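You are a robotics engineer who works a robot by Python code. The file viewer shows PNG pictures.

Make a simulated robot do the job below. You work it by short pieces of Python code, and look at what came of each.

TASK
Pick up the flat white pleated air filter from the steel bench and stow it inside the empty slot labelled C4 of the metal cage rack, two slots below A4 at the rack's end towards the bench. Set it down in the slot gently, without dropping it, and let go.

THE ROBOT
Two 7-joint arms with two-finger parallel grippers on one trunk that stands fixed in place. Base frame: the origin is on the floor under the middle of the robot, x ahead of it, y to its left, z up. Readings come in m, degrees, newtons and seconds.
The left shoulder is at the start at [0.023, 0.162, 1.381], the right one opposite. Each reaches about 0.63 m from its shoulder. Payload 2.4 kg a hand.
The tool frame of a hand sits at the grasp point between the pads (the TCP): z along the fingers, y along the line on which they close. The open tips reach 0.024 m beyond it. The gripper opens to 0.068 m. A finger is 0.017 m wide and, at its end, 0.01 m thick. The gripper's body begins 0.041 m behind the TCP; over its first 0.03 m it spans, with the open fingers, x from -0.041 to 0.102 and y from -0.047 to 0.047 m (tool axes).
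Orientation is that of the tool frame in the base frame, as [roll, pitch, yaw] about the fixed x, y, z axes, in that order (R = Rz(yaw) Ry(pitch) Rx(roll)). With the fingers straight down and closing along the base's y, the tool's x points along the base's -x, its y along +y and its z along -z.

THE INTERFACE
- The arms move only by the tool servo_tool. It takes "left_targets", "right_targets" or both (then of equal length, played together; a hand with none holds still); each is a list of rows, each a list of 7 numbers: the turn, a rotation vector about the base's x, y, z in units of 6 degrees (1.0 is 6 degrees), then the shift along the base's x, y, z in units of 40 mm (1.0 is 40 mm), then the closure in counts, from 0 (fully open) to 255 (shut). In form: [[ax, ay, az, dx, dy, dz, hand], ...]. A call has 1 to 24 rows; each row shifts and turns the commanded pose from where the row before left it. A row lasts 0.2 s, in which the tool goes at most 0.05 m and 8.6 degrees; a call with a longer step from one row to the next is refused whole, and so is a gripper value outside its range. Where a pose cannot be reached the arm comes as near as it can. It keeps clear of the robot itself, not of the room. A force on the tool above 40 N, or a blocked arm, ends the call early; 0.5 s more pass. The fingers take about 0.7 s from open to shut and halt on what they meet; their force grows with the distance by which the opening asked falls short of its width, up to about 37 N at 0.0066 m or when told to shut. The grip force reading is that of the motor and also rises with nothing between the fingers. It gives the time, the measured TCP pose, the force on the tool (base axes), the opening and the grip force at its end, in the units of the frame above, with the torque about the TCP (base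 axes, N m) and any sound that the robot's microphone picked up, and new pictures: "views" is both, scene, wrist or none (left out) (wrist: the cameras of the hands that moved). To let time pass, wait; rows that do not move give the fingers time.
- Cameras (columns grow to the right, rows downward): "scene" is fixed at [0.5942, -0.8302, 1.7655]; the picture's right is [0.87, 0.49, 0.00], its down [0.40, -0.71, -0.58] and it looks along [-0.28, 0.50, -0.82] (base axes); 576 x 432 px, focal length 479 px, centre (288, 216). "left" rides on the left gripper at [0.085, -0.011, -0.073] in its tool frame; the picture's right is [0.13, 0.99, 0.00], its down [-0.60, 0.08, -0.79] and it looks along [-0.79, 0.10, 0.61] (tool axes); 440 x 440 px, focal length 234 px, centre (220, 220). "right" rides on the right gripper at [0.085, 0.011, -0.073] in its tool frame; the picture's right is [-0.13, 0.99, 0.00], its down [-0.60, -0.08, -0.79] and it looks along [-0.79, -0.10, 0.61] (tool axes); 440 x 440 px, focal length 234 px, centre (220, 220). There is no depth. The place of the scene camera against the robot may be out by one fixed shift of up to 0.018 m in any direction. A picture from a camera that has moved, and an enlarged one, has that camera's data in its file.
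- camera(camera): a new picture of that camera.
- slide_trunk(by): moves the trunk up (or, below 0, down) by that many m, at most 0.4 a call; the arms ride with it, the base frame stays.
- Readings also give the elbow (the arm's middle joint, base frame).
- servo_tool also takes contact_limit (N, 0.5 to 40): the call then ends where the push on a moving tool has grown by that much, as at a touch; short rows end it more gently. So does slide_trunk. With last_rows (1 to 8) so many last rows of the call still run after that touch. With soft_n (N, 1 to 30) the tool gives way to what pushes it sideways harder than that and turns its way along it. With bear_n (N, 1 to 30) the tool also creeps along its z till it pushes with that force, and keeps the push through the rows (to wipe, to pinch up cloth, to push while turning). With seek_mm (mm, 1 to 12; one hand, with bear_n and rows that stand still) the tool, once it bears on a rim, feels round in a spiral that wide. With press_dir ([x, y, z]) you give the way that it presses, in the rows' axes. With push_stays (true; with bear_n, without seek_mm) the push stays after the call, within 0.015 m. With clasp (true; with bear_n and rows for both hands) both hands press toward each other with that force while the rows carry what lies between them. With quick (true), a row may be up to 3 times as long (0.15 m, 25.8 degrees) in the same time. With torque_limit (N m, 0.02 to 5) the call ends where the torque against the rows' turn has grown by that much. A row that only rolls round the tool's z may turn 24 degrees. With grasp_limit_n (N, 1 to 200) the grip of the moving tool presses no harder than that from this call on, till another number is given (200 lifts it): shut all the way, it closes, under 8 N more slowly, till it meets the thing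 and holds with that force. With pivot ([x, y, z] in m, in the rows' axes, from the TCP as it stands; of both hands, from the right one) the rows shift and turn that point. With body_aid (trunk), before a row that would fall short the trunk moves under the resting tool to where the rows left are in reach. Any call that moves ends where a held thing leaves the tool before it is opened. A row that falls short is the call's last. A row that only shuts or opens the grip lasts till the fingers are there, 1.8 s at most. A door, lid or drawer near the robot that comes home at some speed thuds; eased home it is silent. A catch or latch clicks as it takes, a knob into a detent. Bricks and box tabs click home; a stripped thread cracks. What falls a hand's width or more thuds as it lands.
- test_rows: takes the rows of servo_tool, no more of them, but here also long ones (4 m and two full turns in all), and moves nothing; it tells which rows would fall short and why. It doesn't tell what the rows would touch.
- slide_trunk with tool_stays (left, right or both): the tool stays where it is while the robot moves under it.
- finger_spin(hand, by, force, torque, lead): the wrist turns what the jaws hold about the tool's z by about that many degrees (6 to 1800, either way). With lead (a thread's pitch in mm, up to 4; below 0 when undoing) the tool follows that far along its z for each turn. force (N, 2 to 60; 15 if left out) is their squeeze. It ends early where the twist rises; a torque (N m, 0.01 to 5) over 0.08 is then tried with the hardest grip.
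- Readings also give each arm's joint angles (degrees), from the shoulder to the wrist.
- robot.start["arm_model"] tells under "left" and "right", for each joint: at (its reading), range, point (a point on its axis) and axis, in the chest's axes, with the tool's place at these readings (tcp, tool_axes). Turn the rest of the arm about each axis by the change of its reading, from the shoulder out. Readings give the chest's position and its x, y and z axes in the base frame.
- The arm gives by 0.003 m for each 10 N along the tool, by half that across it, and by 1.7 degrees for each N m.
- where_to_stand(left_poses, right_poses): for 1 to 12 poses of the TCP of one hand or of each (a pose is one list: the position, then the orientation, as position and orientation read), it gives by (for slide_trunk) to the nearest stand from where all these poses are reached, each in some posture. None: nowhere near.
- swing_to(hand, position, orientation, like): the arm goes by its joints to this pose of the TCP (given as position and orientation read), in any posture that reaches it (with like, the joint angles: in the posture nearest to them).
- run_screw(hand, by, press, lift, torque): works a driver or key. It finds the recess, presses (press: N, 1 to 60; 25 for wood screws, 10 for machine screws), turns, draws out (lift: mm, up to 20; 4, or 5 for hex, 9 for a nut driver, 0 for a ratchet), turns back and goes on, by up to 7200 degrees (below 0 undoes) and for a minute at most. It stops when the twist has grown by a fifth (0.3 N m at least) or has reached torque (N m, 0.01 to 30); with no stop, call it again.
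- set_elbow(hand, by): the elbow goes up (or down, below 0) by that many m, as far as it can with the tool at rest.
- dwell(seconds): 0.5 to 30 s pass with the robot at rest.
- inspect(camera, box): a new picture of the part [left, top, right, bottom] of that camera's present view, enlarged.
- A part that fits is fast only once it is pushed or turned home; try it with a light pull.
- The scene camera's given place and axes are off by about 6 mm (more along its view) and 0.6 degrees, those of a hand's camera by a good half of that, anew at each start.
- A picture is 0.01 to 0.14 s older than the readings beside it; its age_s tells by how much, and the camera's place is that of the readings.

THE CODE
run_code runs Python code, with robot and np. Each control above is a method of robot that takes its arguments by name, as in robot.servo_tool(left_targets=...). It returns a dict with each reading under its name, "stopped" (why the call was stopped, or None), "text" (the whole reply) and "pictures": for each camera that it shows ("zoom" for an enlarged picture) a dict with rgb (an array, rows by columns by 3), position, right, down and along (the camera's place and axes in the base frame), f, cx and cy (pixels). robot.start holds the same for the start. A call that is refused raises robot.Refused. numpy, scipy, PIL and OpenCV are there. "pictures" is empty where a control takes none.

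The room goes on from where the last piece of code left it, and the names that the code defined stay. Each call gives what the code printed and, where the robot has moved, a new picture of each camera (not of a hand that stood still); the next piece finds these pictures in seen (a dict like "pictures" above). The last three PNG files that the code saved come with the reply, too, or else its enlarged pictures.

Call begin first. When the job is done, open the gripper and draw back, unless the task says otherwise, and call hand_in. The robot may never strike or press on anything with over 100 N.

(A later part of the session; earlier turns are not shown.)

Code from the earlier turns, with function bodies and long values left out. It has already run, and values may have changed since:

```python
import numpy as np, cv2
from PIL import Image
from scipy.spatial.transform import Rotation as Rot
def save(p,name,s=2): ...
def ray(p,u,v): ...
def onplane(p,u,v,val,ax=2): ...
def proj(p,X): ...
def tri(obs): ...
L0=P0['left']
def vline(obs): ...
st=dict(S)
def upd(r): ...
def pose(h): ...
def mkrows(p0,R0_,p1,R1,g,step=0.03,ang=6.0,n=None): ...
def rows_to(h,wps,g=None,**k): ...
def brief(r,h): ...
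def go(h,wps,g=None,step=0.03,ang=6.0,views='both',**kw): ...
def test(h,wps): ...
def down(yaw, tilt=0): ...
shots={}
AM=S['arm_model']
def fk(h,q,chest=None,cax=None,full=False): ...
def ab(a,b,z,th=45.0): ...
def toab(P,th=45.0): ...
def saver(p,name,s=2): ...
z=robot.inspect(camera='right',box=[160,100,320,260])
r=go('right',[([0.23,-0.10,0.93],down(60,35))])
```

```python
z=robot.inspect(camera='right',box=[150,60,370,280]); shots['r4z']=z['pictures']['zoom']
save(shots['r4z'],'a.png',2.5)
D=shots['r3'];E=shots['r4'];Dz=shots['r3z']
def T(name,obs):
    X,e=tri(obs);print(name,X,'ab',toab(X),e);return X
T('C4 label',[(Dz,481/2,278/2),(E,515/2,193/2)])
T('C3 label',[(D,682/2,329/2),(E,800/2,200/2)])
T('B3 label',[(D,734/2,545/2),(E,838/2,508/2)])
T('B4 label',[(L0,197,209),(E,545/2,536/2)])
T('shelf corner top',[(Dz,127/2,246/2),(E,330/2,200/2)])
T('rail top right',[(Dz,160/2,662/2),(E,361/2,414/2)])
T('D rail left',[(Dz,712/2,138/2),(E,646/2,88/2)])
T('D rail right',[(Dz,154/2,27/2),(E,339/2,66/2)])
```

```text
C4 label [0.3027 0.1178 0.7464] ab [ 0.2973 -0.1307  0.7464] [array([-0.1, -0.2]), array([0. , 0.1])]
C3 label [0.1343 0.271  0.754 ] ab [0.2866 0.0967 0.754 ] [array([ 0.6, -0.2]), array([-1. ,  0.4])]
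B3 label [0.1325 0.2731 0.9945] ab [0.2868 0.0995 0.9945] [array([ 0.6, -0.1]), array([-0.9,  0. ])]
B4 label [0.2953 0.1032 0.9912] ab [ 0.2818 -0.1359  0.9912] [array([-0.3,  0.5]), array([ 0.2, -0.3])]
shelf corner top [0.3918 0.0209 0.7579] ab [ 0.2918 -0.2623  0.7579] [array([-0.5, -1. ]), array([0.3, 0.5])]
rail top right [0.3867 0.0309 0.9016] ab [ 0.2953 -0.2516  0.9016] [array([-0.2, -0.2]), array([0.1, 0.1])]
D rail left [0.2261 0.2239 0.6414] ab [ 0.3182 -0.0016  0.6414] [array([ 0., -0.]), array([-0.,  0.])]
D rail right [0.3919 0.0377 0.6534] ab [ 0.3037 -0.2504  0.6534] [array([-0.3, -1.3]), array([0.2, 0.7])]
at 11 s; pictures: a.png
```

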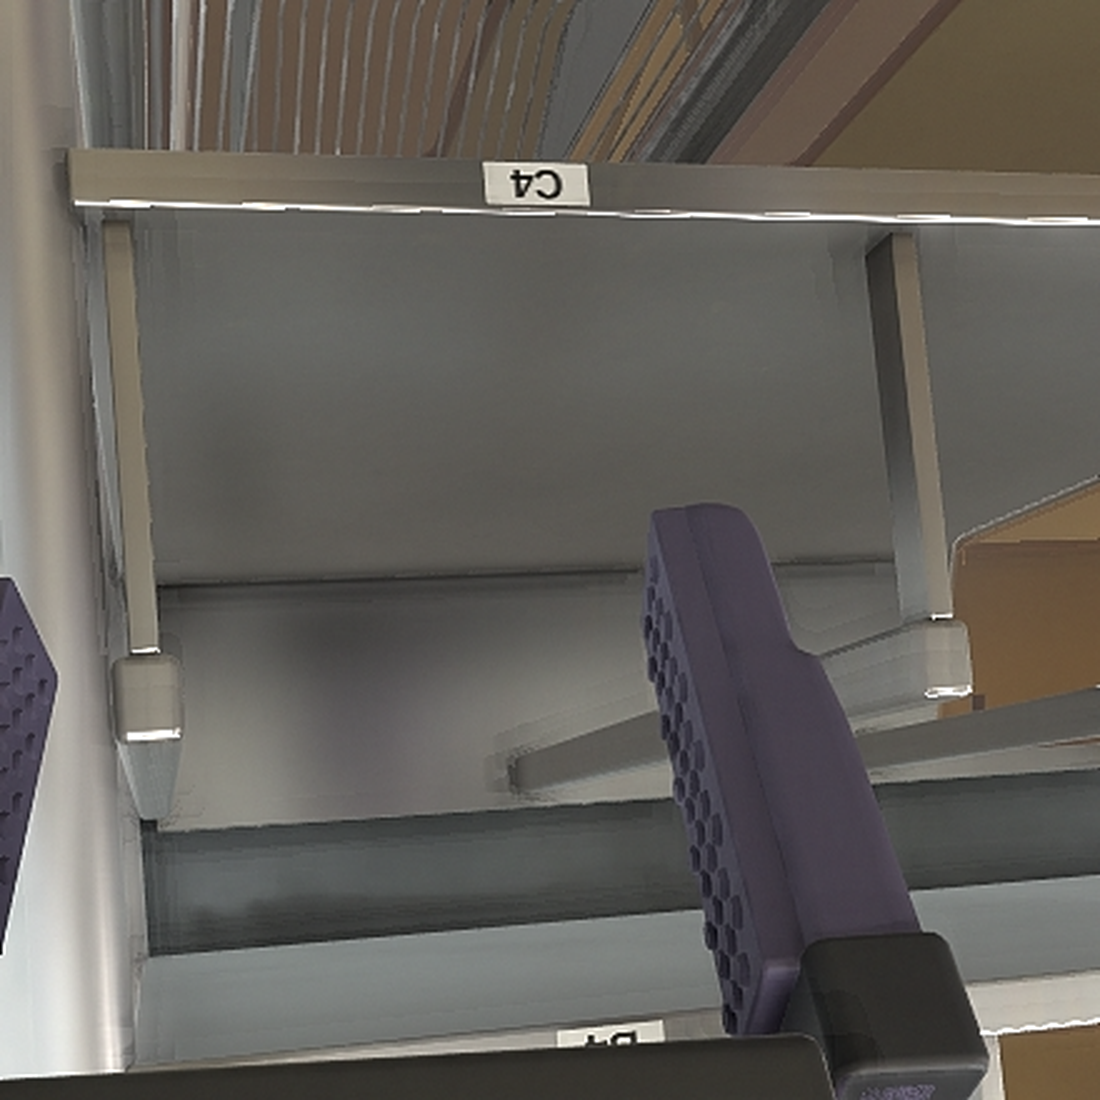

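```python
Rl=down(0,0)
test('left',[([0.17,0.115,1.05],Rl),([0.08,0.19,0.93],Rl),([-0.06,0.24,0.83],Rl)])
r=go('left',[([0.175,0.11,1.04],Rl)],step=0.015)
print('elbow ab',toab(st['left_elbow']))
```

```text
every row is in reach
t 11.9 stopped None | pos [0.1751, 0.1067, 1.0402] ori [179.9, -0.1, 179.9] F [0.4, 0.2, 0.3] T [0.03, 0.0, 0.02] gap 0.068 gf 0.1 elbow [0.0387, 0.2821, 1.1756] q [-0.3, 34.3, -42.8, 132.0, 24.6, -105.0, 55.2] chest [0.0055, -0.0013, 1.3825]
elbow ab [0.2268 0.1721 1.1756]
at 12 s; pictures: scene, left
```

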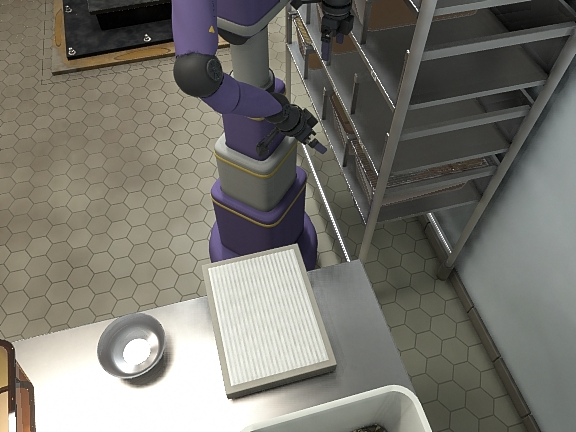

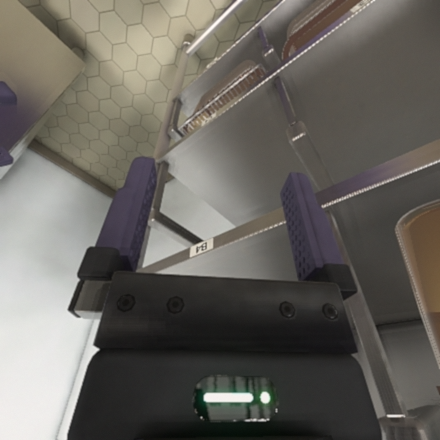

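```python
shots['l1']=r['pictures']['left']
for wp in ([0.145,0.135,1.005],[0.112,0.162,0.968],[0.08,0.19,0.93],[0.035,0.205,0.895],[-0.01,0.22,0.865],[-0.06,0.24,0.84]):
    r=go('left',[(wp,Rl)],step=0.02)
    e=toab(st['left_elbow']);print('elbow ab',e)
    shots['l_%d'%int(wp[2]*1000)]=r['pictures']['left']
    if r['stopped'] or e[0]>0.232: break
```

```text
t 13.7 stopped None | pos [0.1425, 0.138, 1.0061] ori [179.9, -0.1, 179.9] F [-0.7, -0.2, 1.1] T [-0.03, 0.0, -0.02] gap 0.068 gf 0.1 elbow [0.0044, 0.3121, 1.1927] q [-10.7, 42.6, -41.9, 130.3, 21.3, -91.0, 54.3] chest [0.0052, -0.0009, 1.3825]
elbow ab [0.2238 0.2176 1.1927]
t 14.6 stopped None | pos [0.1127, 0.1623, 0.967] ori [-179.7, 0.0, -179.6] F [-0.4, 0.9, 0.1] T [0.0, 0.01, 0.02] gap 0.068 gf 0.0 elbow [-0.0203, 0.3277, 1.2068] q [-19.2, 47.4, -41.7, 123.9, 17.5, -75.8, 54.3] chest [0.0065, 0.0006, 1.382]
elbow ab [0.2174 0.2461 1.2068]
t 15.8 stopped None | pos [0.0808, 0.1896, 0.9307] ori [179.9, 0.2, 179.9] F [-0.7, -0.2, 0.0] T [-0.01, 0.01, -0.01] gap 0.068 gf 0.1 elbow [-0.0345, 0.3335, 1.2228] q [-25.7, 50.1, -42.1, 115.3, 13.5, -62.1, 54.4] chest [0.0064, 0.0006, 1.382]
elbow ab [0.2114 0.2602 1.2228]
t 17.1 stopped None | pos [0.0344, 0.2045, 0.8961] ori [179.9, 0.2, 180.0] F [-0.1, -0.1, 0.7] T [-0.03, -0.02, 0.0] gap 0.068 gf 0.0 elbow [-0.053, 0.3276, 1.2258] q [-31.9, 48.0, -43.2, 105.0, 6.2, -49.7, 56.6] chest [0.0061, 0.0006, 1.382]
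elbow ab [0.1942 0.2691 1.2258]
t 18.1 stopped None | pos [-0.0094, 0.2196, 0.8631] ori [-180.0, -0.3, -179.9] F [0.3, -0.9, 0.2] T [-0.02, -0.02, 0.01] gap 0.068 gf 0.1 elbow [-0.0694, 0.3186, 1.2189] q [-35.4, 44.2, -43.4, 92.1, 0.9, -37.6, 57.9] chest [0.0043, 0.0016, 1.3814]
elbow ab [0.1762 0.2744 1.2189]
t 19.3 stopped None | pos [-0.0604, 0.2408, 0.8396] ori [-179.9, 0.1, 179.9] F [0.1, -0.6, -0.4] T [-0.03, 0.0, 0.0] gap 0.068 gf 0.0 elbow [-0.0925, 0.2995, 1.2176] q [-39.9, 38.8, -40.2, 77.0, -8.2, -23.4, 60.8] chest [0.0041, 0.0016, 1.3814]
elbow ab [0.1464 0.2772 1.2176]
at 19 s; pictures: scene, left
```

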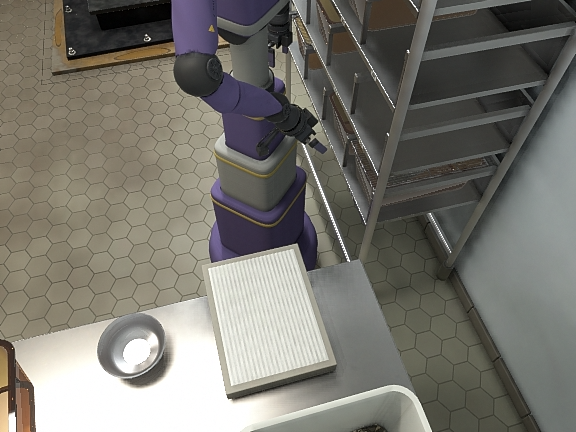

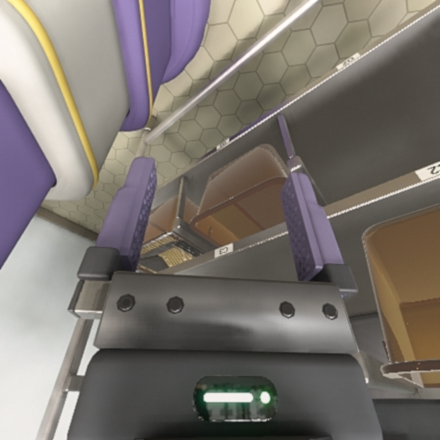

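```python
from scipy.optimize import least_squares
def hor(az,side,pitch=0,roll=0):
    # fingers level toward azimuth az; side=+1: camera on the left (tool y up); -1: camera on the right (tool y down)
    z=np.array([1.,0,0]);y=np.array([0,0,1.*side]);x=np.cross(y,z)
    return Rot.from_euler('z',az,degrees=True)*Rot.from_euler('y',-pitch,degrees=True)*Rot.from_euler('x',roll,degrees=True)*Rot.from_matrix(np.c_[x,y,z])
rng=np.array(AM['right']['range'])
def ik(h,P,R,chest,q0,elb=None,w=0.0):
    Rt=R.as_matrix()
    def f(q):
        p,Tm,pts,_=fk(h,q,chest,full=True)
        e=[*(p-P)*100,*Rot.from_matrix(Tm@Rt.T).as_rotvec()*20]
        e+=list((q-q0)*w)
        return np.array(e)
    s=least_squares(f,np.clip(q0,rng[:,0]+.1,rng[:,1]-.1),bounds=(rng[:,0],rng[:,1]),max_nfev=60)
    return s.x,np.linalg.norm(s.fun[:6])
rs=np.random.RandomState(0)
def sols(P,R,chest,n=14):
    out=[]
    for i in range(n):
        q0=rng[:,0]+rs.rand(7)*(rng[:,1]-rng[:,0]);q0[:4]=[rs.uniform(-40,60),rs.uniform(0,80),rs.uniform(-100,40),rs.uniform(60,130)]
        q,e=ik('right',P,R,chest,q0,w=0.0003)
        if e<0.05: out.append((np.round(q),np.round(fk('right',q,chest,full=True)[2][3],2)))
    return out
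ch=np.array([0.006,0,1.14])
for side in(1,-1):
    for nm,P,R in(('pick',np.array([0.29,-0.4555,0.894]),hor(-45,side)),('pre',ab(0.05,-0.19,0.80),hor(57,side)),('place',ab(0.30,-0.135,0.78),hor(45,side))):
        print(side,nm)
        for q,e in sols(P,R,ch,10):print('   ',q,e)
```

```text
1 pick
    [  26.   78.  -82.   99.  -38.  -83. -128.] [ 0.06 -0.39  1.08]
    [-14.  11.  32.  99. -65. -16. 172.] [-0.02 -0.22  0.91]
    [  -4.   -1.   47.   99. -164.    5. -103.] [ 0.02 -0.18  0.9 ]
    [-25.  37.  11.  99. 116.  43.  17.] [-0.04 -0.31  0.96]
    [  25.   78.  -81.   99.  -38.  -83. -128.] [ 0.05 -0.39  1.07]
    [  -4.   75.  -47.   99.  -43.  -78. -134.] [ 0.03 -0.39  1.06]
    [ 33.  79. -91.  99. 143.  84.  53.] [ 0.06 -0.39  1.08]
    [-5.  0. 45. 99. -2. -5. 96.] [ 0.02 -0.18  0.9 ]
    [  5.  77. -58.  99. 138.  80.  48.] [ 0.04 -0.39  1.07]
    [  71.   74. -137.   99.  -29.  -90. -118.] [ 0.09 -0.39  1.1 ]
1 pre
    [-36.  20.  -2.  94. 130. -60. -40.] [-0.09 -0.24  0.94]
    [-28. -12.  31.  94.  95. -92. -26.] [-0.07 -0.13  0.92]
    [ -5.  55. -69.  94.  27.  50.  85.] [ 0.02 -0.35  0.98]
    [-27.  43. -32.  94.  -9.  47. 112.] [-0.04 -0.32  0.97]
    [ -14.   53.  -55.   94. -164.  -48.  -87.] [-0.01 -0.34  0.98]
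    [-33.  34. -19.  94. -27.  50. 125.] [-0.07 -0.29  0.96]
    [  11.   57.  -90.   94. -139.  -55. -105.] [ 0.05 -0.35  0.99]
    [-31.  37. -23.  94. -21.  49. 121.] [-0.06 -0.3   0.96]
1 place
    [  4.  -5. -41.  57.  -9.  28.  96.] [ 0.05 -0.12  0.9 ]
    [ 12.   2. -62.  57.  33.  30.  72.] [ 0.08 -0.15  0.91]
    [  19.    4.  -76.   57. -125.  -35. -118.] [ 0.1  -0.15  0.91]
    [ 23.   5. -85.  57.  67.  40.  58.] [ 0.12 -0.16  0.92]
    [ -4. -23.  -4.  57. -71.  41. 125.] [ 0.03 -0.07  0.92]
    [ 19.   4. -76.  57.  56.  36.  62.] [ 0.1  -0.16  0.91]
    [  2.  -7. -37.  57. -17.  28. 101.] [ 0.05 -0.12  0.91]
    [  1.  -8. -34.  57. 157. -29. -76.] [ 0.05 -0.11  0.91]
    [   8.   -1.  -53.   57. -164.  -28.  -98.] [ 0.07 -0.14  0.91]
    [  22.    5.  -82.   57. -116.  -38. -121.] [ 0.11 -0.16  0.92]
-1 pick
    [  -7.   74.  -42.   99.  136.   77. -135.] [ 0.03 -0.39  1.06]
    [-11.   7.  37.  99. -59. -11. -19.] [-0.01 -0.21  0.91]
    [-14.  11.  32.  99. -65. -16.  -8.] [-0.02 -0.22  0.91]
    [-12.  73. -36.  99. -46. -76.  43.] [ 0.02 -0.39  1.05]
    [ 11.  78. -65.  99. -41. -81.  49.] [ 0.05 -0.39  1.07]
    [ -7.  74. -43.  99. -44. -77.  45.] [ 0.03 -0.39  1.06]
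    [ 23.  78. -79.  99. -39. -83.  52.] [ 0.05 -0.39  1.07]
    [ -6.   0.  45.  99.  -7.  -5. -79.] [ 0.01 -0.18  0.9 ]
-1 pre
    [  -8.   55.  -64.   93. -157.  -49.   88.] [ 0.01 -0.34  0.98]
    [-35.  27.  -9.  94. -40.  55. -46.] [-0.08 -0.27  0.95]
    [  13.   57.  -93.   94.   43.   56. -106.] [ 0.05 -0.35  0.99]
    [   2.   57.  -79.   94.   34.   52. -100.] [ 0.03 -0.35  0.99]
    [-22.  48. -43.  94.   4.  46. -78.] [-0.03 -0.33  0.97]
    [ -12.   53.  -58.   94. -162.  -48.   91.] [-0.   -0.34  0.98]
    [  -3.   56.  -71.   93. -151.  -51.   83.] [ 0.02 -0.35  0.99]
    [-14.  53. -56.  94.  16.  48. -87.] [-0.   -0.34  0.98]
    [   4.   57.  -81.   94.   35.   53. -101.] [ 0.03 -0.35  0.99]
-1 place
    [  8.  -0. -53.  57.  17.  28. -99.] [ 0.07 -0.14  0.91]
    [ -2. -13. -23.  57. 136. -32. 115.] [ 0.04 -0.1   0.91]
    [ -1. -12. -26.  57. -38.  31. -68.] [ 0.04 -0.1   0.91]
    [   8.   -1.  -53.   57. -164.  -28.   82.] [ 0.07 -0.14  0.91]
    [  7.  -2. -49.  57.   8.  28. -94.] [ 0.06 -0.13  0.91]
    [  25.    5.  -88.   57. -109.  -41.   57.] [ 0.12 -0.16  0.92]
    [  18.    4.  -75.   57. -126.  -35.   62.] [ 0.1  -0.15  0.91]
    [  28.    5.  -95.   57. -102.  -45.   56.] [ 0.13 -0.16  0.93]
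    [  14.    3.  -65.   57.   39.   31. -111.] [ 0.09 -0.15  0.91]
at 19 s; pictures: none, as the robot has not moved
```

```python
def P6(P,R): return [float(x) for x in (*P,*R.as_euler('xyz',degrees=True))]
poses=[P6([0.29,-0.4555,0.894],hor(-45,-1)),P6([0.24,-0.405,0.894],hor(-45,-1)),P6(ab(0.05,-0.19,0.80),hor(57,-1)),P6(ab(0.27,-0.135,0.775),hor(45,-1)),P6(ab(0.30,-0.135,0.78),hor(45,-1))]
print(robot.where_to_stand(right_poses=poses)['text'])
r=go('right',[([0.24,-0.2,1.0],down(40,25)),([0.28,-0.33,1.08],down(0,25))])
q,e=ik('right',np.array([0.30,-0.36,1.12]),hor(-20,-1),np.array(st['chest position']),np.array([-10,30,-10,99,-50,-20,0.]),w=0.001);print(q,e,fk('right',q,full=True)[2][3])
```

```text
by: -0.3
t 22.2 stopped None | pos [0.279, -0.3317, 1.0825] ori [-179.9, 25.1, 179.8] F [0.0, -0.2, 0.7] T [0.01, -0.03, 0.02] gap 0.068 gf 0.0 elbow [0.0457, -0.4003, 1.3671] q [43.3, 90.1, -81.5, 115.5, -131.7, 35.9, -132.1] chest [0.0039, -0.0008, 1.3821]
[-31.9878  40.0244   2.037  104.7395 -85.3286 -34.0517  36.8944] 0.0006528699363426841 [-0.057  -0.3171  1.214 ]
at 22 s; pictures: scene, right
```

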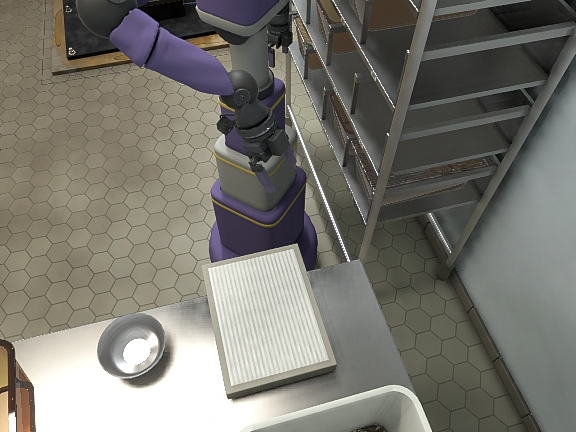

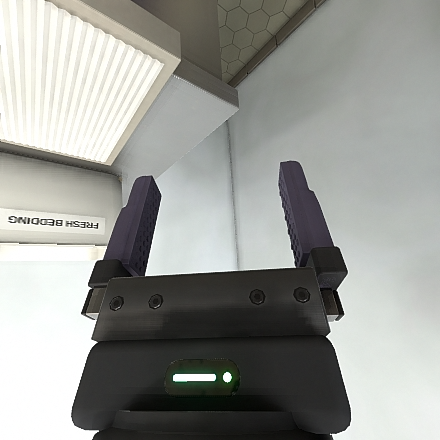

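```python
shots['r5']=r['pictures']['right']
q0=np.array(st['right_joint angles']);lo=9
for s in np.linspace(0,1,11):
    p,Tm,pts,_=fk('right',q0+(q-q0)*s,full=True)
    cam=p+Tm@[0.102,0,-0.07]; lo=min(lo,p[2],cam[2]); print(round(s,1),p,cam,pts[3])
if lo>1.0:
    R=hor(-20,-1)
    r=upd(robot.swing_to(hand='right',position=[0.30,-0.36,1.12],orientation=[float(x) for x in R.as_euler('xyz',degrees=True)],like=[float(x) for x in q]))
    print(r['text'])
```

```text
0.0 [ 0.2745 -0.3314  1.0842] [ 0.1524 -0.3306  1.1038] [ 0.039  -0.4018  1.3659]
0.1 [ 0.2946 -0.284   1.0821] [ 0.1747 -0.2605  1.1015] [ 0.0513 -0.3987  1.3493]
0.2 [ 0.3107 -0.2402  1.0859] [ 0.1998 -0.1972  1.1197] [ 0.0588 -0.3941  1.3301]
0.3 [ 0.3245 -0.2047  1.0952] [ 0.2287 -0.1532  1.1542] [ 0.061  -0.388   1.3094]
0.4 [ 0.3371 -0.1814  1.1084] [ 0.2606 -0.138   1.1954] [ 0.0579 -0.3807  1.2884]
0.5 [ 0.3486 -0.1734  1.1224] [ 0.2912 -0.1551  1.2304] [ 0.0494 -0.3723  1.2683]
0.6 [ 0.3577 -0.1824  1.134 ] [ 0.3132 -0.2006  1.2479] [ 0.0358 -0.3629  1.25  ]
0.7 [ 0.3616 -0.2082  1.1401] [ 0.3182 -0.2641  1.2416] [ 0.0177 -0.3527  1.2346]
0.8 [ 0.3562 -0.2491  1.1392] [ 0.3006 -0.3317  1.2125] [-0.0044 -0.3416  1.223 ]
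0.9 [ 0.3369 -0.3014  1.1315] [ 0.2593 -0.3903  1.1684] [-0.0296 -0.3297  1.2159]
1.0 [ 0.3  -0.36  1.12] [ 0.1993 -0.4319  1.12  ] [-0.057  -0.3171  1.214 ]
t: 25.9
left_position: [-0.0601, 0.2412, 0.8387]
left_orientation: [-179.9, 0.1, 179.9]
left_contact_force: [-0.5, -0.3, 0.6]
left_torque: [0.0, -0.02, 0.02]
left_finger_gap: 0.068
left_grip_force: 0.1
left_joint angles: [-39.9, 38.9, -40.2, 77.3, -8.1, -23.6, 60.8]
left_elbow: [-0.0925, 0.2995, 1.2176]
right_position: [0.3004, -0.3599, 1.1194]
right_orientation: [-90.0, 0.1, -110.0]
right_contact_force: [0.0, -0.5, -0.6]
right_torque: [0.01, 0.02, -0.03]
right_finger_gap: 0.068
right_grip_force: 0.1
right_joint angles: [-33.0, 39.3, 3.2, 105.8, -85.5, -33.5, 36.6]
right_elbow: [-0.057, -0.3144, 1.2113]
trunk travel left (down, up): [-0.594, 0.255]
chest position: [0.0033, -0.0005, 1.3808]
chest axes: [[0.9999, 0.0, -0.0121], [0.0, 1.0, 0.0004], [0.0121, -0.0004, 0.9999]]
at 26 s; pictures: scene, right
```

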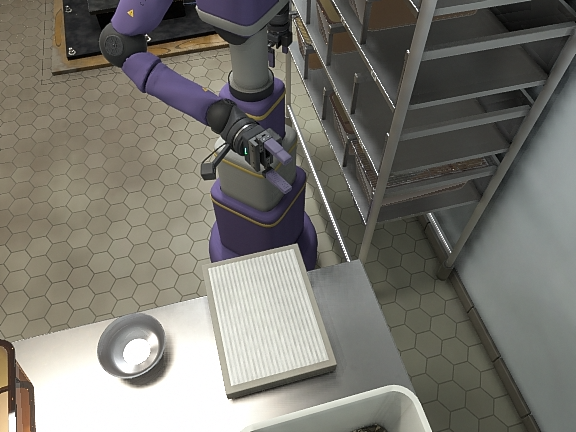

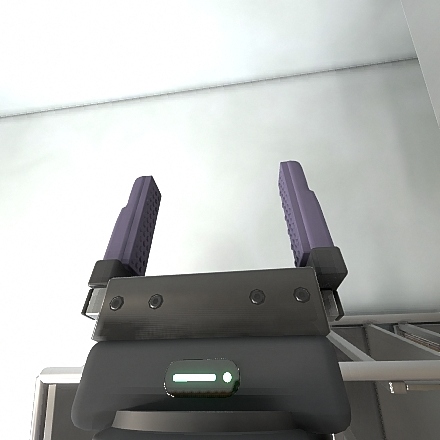

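```python
wp=[([0.24,-0.25,1.10],hor(5,-1)),([0.20,-0.17,1.10],hor(30,-1))]
t=test('right',wp)
if 'every row' in t['text']:
    r=go('right',wp)
    shots['r6']=r['pictures']['right']
    r=upd(robot.slide_trunk(by=-0.15));print(r['text'])
```

```text
every row is in reach
t 28.2 stopped None | pos [0.1989, -0.1696, 1.1001] ori [-90.1, -0.1, -60.0] F [-0.7, 0.2, 0.3] T [0.01, 0.02, 0.02] gap 0.068 gf 0.0 elbow [-0.0476, -0.3592, 1.2663] q [-41.0, 58.9, -28.3, 113.8, -133.1, -44.5, 69.5] chest [0.0029, -0.0002, 1.3808]
t: 30.6
left_position: [-0.0604, 0.2417, 0.6923]
left_orientation: [-179.9, 0.1, 179.9]
left_contact_force: [-0.6, 0.3, 0.8]
left_torque: [0.04, 0.01, -0.03]
left_finger_gap: 0.068
left_grip_force: 0.1
left_joint angles: [-44.6, 31.8, -25.9, 76.8, 0.1, -21.9, 39.9]
left_elbow: [-0.1066, 0.2781, 1.0719]
right_position: [0.2001, -0.1691, 0.9506]
right_orientation: [-90.2, -0.1, -59.9]
right_contact_force: [0.4, 0.3, -0.2]
right_torque: [-0.02, -0.02, 0.03]
right_finger_gap: 0.068
right_grip_force: 0.0
right_joint angles: [-28.4, 66.5, -46.2, 113.9, -122.6, -53.7, 60.8]
right_elbow: [-0.0115, -0.3723, 1.125]
trunk travel left (down, up): [-0.444, 0.405]
chest position: [0.0121, -0.0001, 1.2335]
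chest axes: [[0.9989, 0.0, -0.0463], [0.0, 1.0, 0.0003], [0.0463, -0.0003, 0.9989]]
at 31 s; pictures: scene, right, left
```

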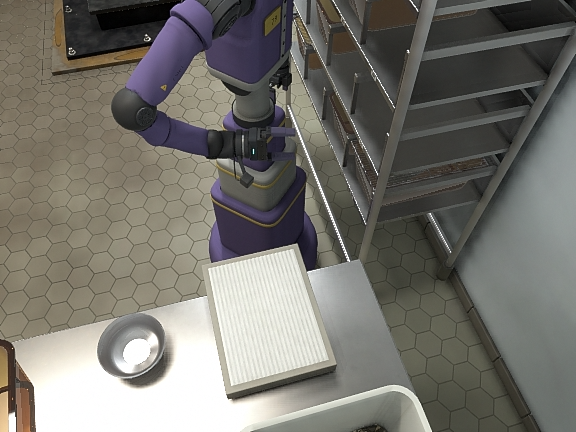

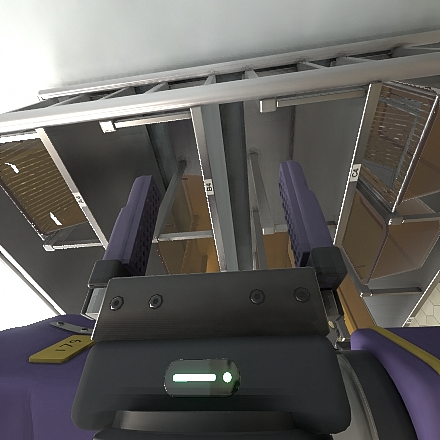

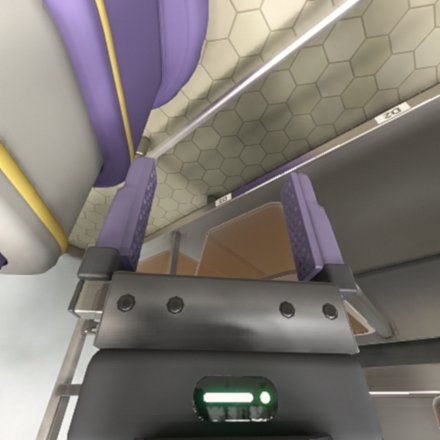

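```python
shots['r7']=robot.camera(camera='right')['pictures']['right']
z=robot.inspect(camera='right',box=[40,50,400,290]); shots['r7z']=z['pictures']['zoom']
print(shots['r7z']['rgb'].shape,shots['r7z']['f'])
save(shots['r7z'],'a.png',2.5)
r=upd(robot.slide_trunk(by=-0.14));print(r['text'])
```

```text
(440, 440, 3) 285.6
t: 32.8
left_position: [-0.0609, 0.2414, 0.5526]
left_orientation: [-179.9, 0.1, 179.9]
left_contact_force: [-0.3, 0.2, -0.2]
left_torque: [0.0, -0.05, -0.02]
left_finger_gap: 0.068
left_grip_force: 0.2
left_joint angles: [-45.1, 25.9, -16.7, 75.5, 6.0, -19.5, 24.7]
left_elbow: [-0.1055, 0.2608, 0.9356]
right_position: [0.2, -0.1702, 0.811]
right_orientation: [-90.3, 0.0, -60.0]
right_contact_force: [0.1, -0.5, -0.6]
right_torque: [0.01, 0.04, -0.02]
right_finger_gap: 0.068
right_grip_force: 0.0
right_joint angles: [-23.0, 69.1, -52.9, 115.0, -121.0, -58.7, 57.8]
right_elbow: [0.0108, -0.3769, 0.9872]
trunk travel left (down, up): [-0.304, 0.545]
chest position: [0.0282, 0.0007, 1.0918]
chest axes: [[0.9937, 0.0, -0.1119], [0.0, 1.0, 0.0004], [0.1119, -0.0004, 0.9937]]
at 33 s; pictures: scene, right, left, a.png
```

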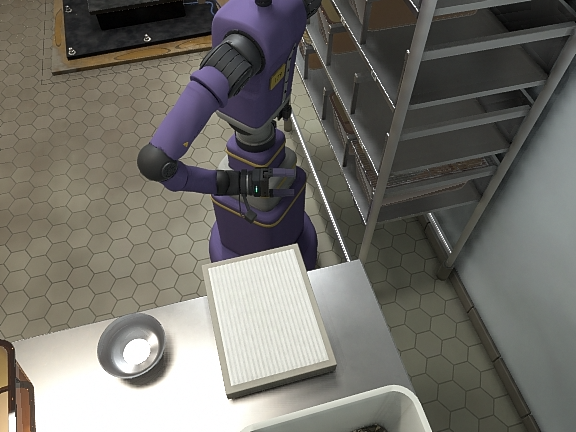

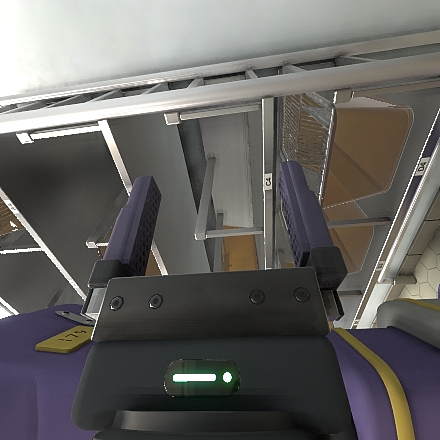

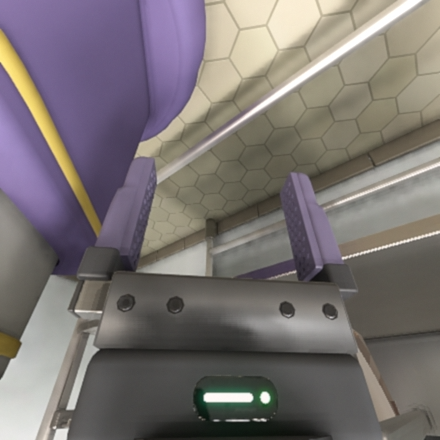

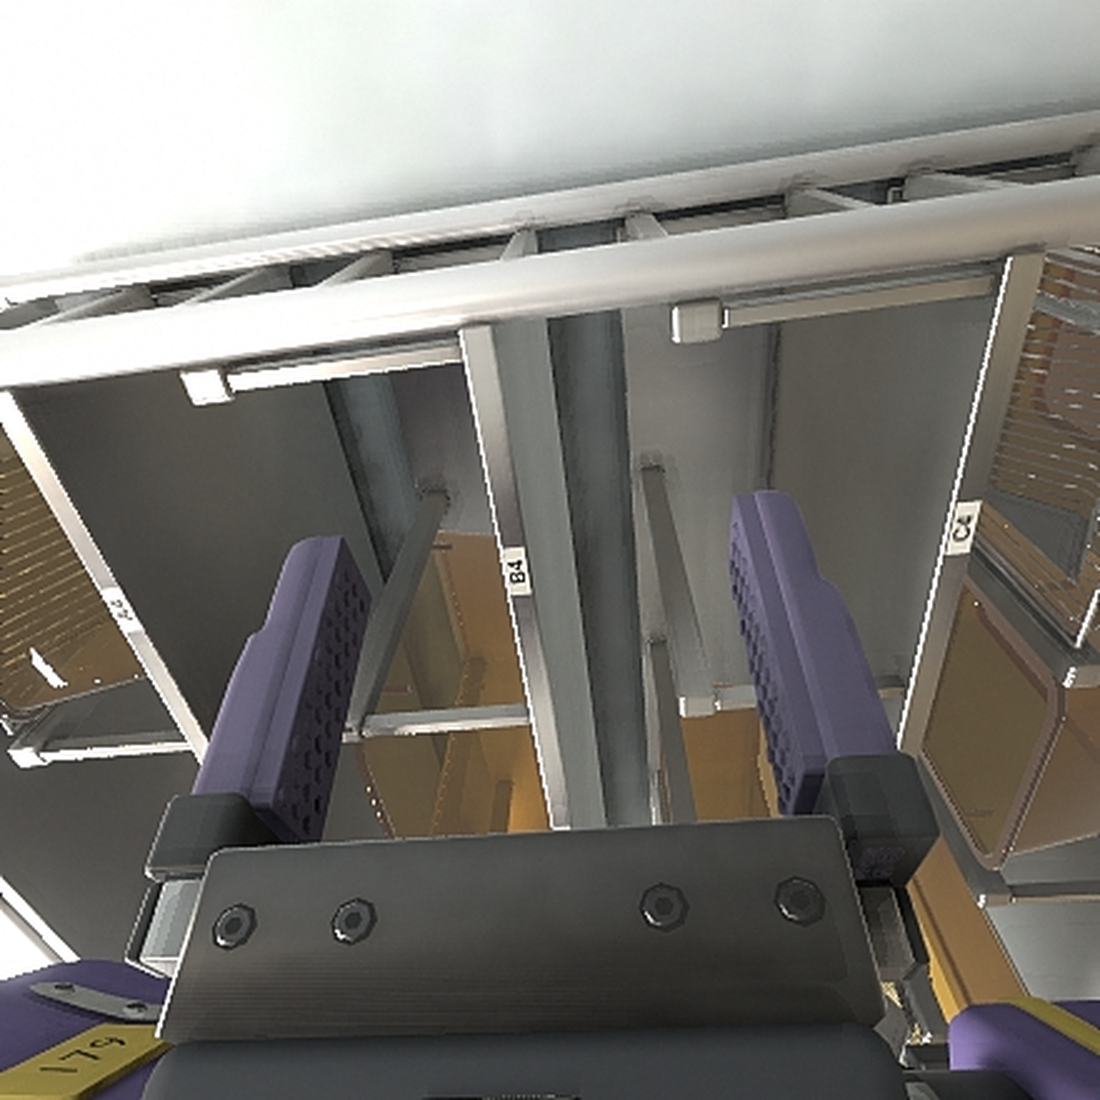

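```python
shots['r8']=robot.camera(camera='right')['pictures']['right']
z=robot.inspect(camera='right',box=[140,70,320,250]); shots['r8z']=z['pictures']['zoom']
save(shots['r8z'],'a.png',2.5)
z=robot.inspect(camera='scene',box=[170,70,370,220]); shots['s8z']=z['pictures']['zoom']
im=np.array(shots['s8z']['rgb']).astype(np.uint8).copy()
im=cv2.resize(im,None,fx=2,fy=2,interpolation=cv2.INTER_CUBIC)
for zz in (0.7,0.75,0.8,0.85,0.9):
    u,v=proj(shots['s8z'],[0,0,zz])*2; cv2.circle(im,(int(u),int(v)),3,(255,0,0),-1);cv2.putText(im,str(zz),(int(u)+5,int(v)),0,0.5,(255,0,0))
Image.fromarray(im).save('b.png')
```

```text
at 33 s; pictures: a.png, b.png
```

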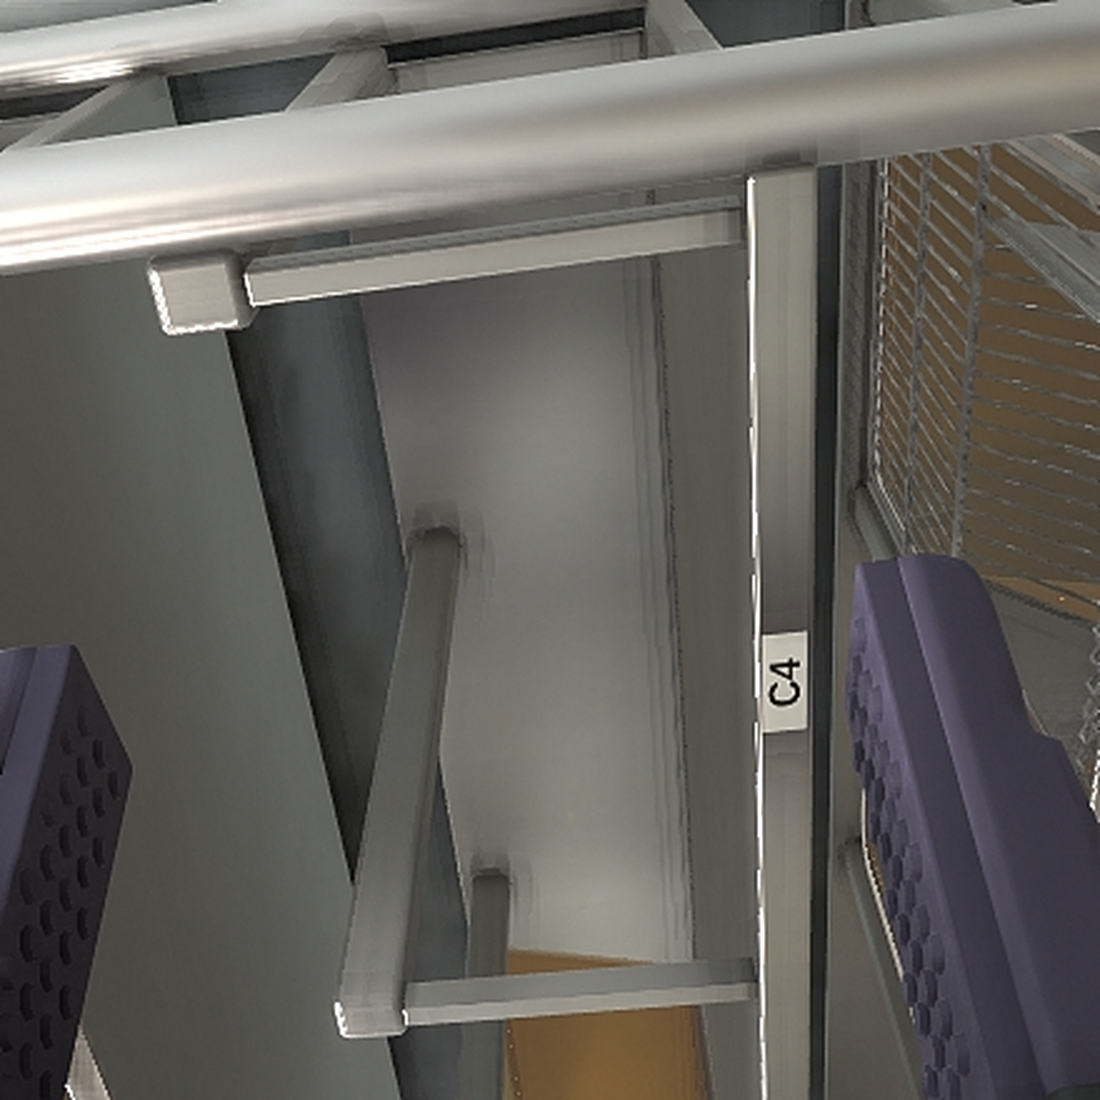

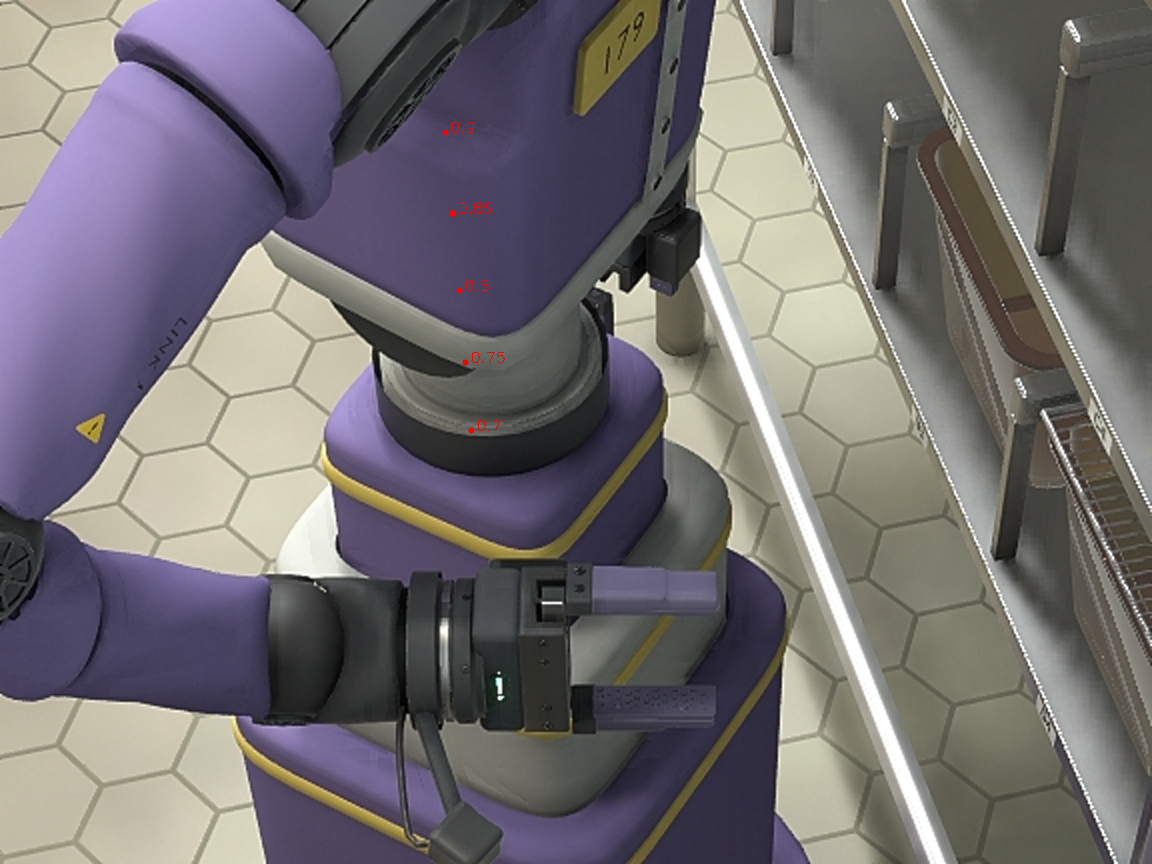

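```python
V3=shots['r3z'];V4=shots['r4z'];V7=shots['r7z'];V8=shots['r8z']
def o(p,u,v,s): return (p,u/s,v/s)
F={}
F['corner']=[o(V3,127,246,2),o(V4,74,202,2.5),o(V7,1006,258,2.5),o(V8,750,178,2.5)]
F['label']=[o(V3,481,278,2),o(V4,537,184,2.5),o(V7,963,528,2.5),o(V8,784,682,2.5)]
F['Rpost top']=[o(V3,169,591,2),o(V4,159,650,2.5),o(V7,728,327,2.5),o(V8,253,306,2.5)]
F['Rpost bot']=[o(V3,165,266,2),o(V4,131,223,2.5),o(V7,990,294,2.5),o(V8,741,241,2.5)]
F['Lpost top']=[o(V4,930,616,2.5),o(V8,406,1006,2.5),o(V7,717,698,2.5)]
F['Lpost bot']=[o(V4,892,234,2.5),o(V8,752,983,2.5)]
F['Lpost bot rear']=[o(V4,866,255,2.5),o(V8,745,958,2.5)]
F['rail back']=[o(V3,398,855,2),o(V4,513,773,2.5),o(V7,652,468,2.5),o(V8,436,535,2.5)]
F['B4']=[(L0,197,209),o(V7,516,571,2.5),(shots['l1'],201.5,246)]
F['A4']=[o(V7,119,610,2.5),(shots['r6'],0,0)][:1]
X={}
for k,v in F.items():
    if len(v)>1: X[k]=T(k,v)
```

```text
corner [0.3834 0.0166 0.7634] ab [ 0.2829 -0.2593  0.7634] [array([ 6.3, -1.3]), array([5.2, 0.6]), array([ 2.1, -3.8]), array([-3.9, -7.5])]
label [0.2929 0.1038 0.7562] ab [ 0.2805 -0.1337  0.7562] [array([ 6.7, -2.4]), array([ 5. , -0.8]), array([ 0.6, -3. ]), array([-2.6, -6.3])]
Rpost top [0.3757 0.0284 0.8805] ab [ 0.2858 -0.2455  0.8805] [array([ 7.8, -2.1]), array([ 4.8, -0.3]), array([ 0.3, -3.6]), array([-4., -7.])]
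Rpost bot [0.3773 0.0305 0.7649] ab [ 0.2884 -0.2452  0.7649] [array([ 7.1, -1.3]), array([ 4.7, -0.5]), array([ 1.3, -4.1]), array([-3.5, -7.1])]
Lpost top [0.2177 0.1903 0.8801] ab [ 0.2885 -0.0194  0.8801] [array([ 7.1, -0.3]), array([-1.7, -3.5]), array([ 0.9, -1.1])]
Lpost bot [0.2171 0.1832 0.7657] ab [ 0.2831 -0.024   0.7657] [array([ 6.1, -3. ]), array([-1.5, -5.1])]
Lpost bot rear [0.2257 0.1889 0.7668] ab [ 0.2931 -0.0261  0.7668] [array([ 5.7, -2.8]), array([-1.5, -4.9])]
rail back [0.4981 0.462  0.8935] ab [ 0.6789 -0.0255  0.8935] [array([ 4.6, -3. ]), array([ 4.1, -0.1]), array([-0.6, -2.5]), array([-1.9, -4. ])]
B4 [0.2884 0.1032 0.9957] ab [ 0.2769 -0.1309  0.9957] [array([-0.1, -0.6]), array([ 0.1, -0. ]), array([0.1, 0.8])]
at 33 s; pictures: none, as the robot has not moved
```

```python
wp=[(ab(0.02,-0.19,0.80),hor(57,-1)),(ab(0.10,-0.165,0.795),hor(53,-1)),(ab(0.16,-0.14,0.795),hor(47,-1)),(ab(0.22,-0.133,0.79),hor(45,-1)),(ab(0.25,-0.133,0.78),hor(45,-1)),(ab(0.30,-0.133,0.785),hor(45,-1))]
t=test('right',wp)
r=go('right',wp[:1],step=0.02,ang=4)
shots['r9']=r['pictures']['right']
```

```text
every row is in reach
t 34.7 stopped None | pos [0.1472, -0.1198, 0.8005] ori [-89.7, -0.3, -33.2] F [0.7, 0.3, -0.1] T [0.01, -0.03, 0.0] gap 0.068 gf 0.2 elbow [0.0222, -0.3737, 0.9858] q [-13.5, 69.0, -63.6, 110.2, -149.3, -52.4, 74.9] chest [0.0282, 0.0007, 1.0918]
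at 35 s; pictures: scene, right
```

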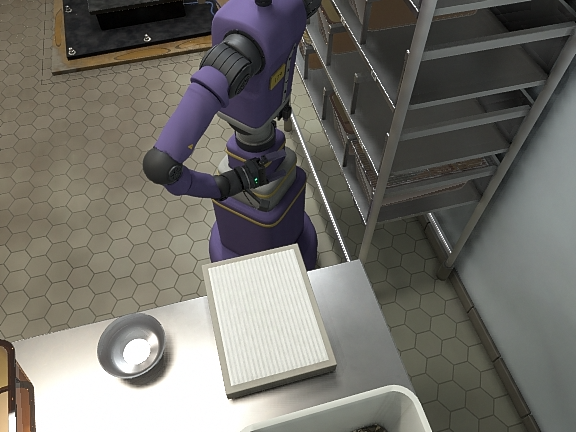

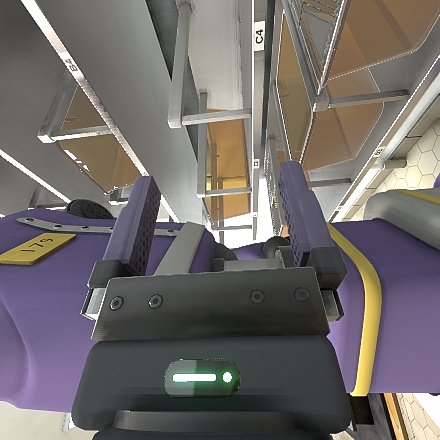

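```python
z=robot.inspect(camera='right',box=[130,0,330,200]); shots['r9z']=z['pictures']['zoom'];save(shots['r9z'],'a.png',2.5)
z=robot.inspect(camera='right',box=[120,180,380,440]); shots['r9w']=z['pictures']['zoom'];save(shots['r9w'],'b.png',2)
r=go('right',wp[1:3],step=0.02,ang=4)
z=robot.inspect(camera='right',box=[110,0,330,220]); shots['r10z']=z['pictures']['zoom'];save(shots['r10z'],'c.png',2.5)
```

```text
t 37.6 stopped None | pos [0.2126, 0.0133, 0.7948] ori [-89.8, 0.0, -42.5] F [-0.2, 0.2, 0.5] T [0.0, 0.0, 0.02] gap 0.068 gf 0.1 elbow [0.0016, -0.2864, 0.8881] q [-10.8, 35.8, -55.4, 110.8, -137.8, -22.7, 54.5] chest [0.0287, 0.0008, 1.0911]
at 38 s; pictures: scene, right, a.png, b.png, c.png
```

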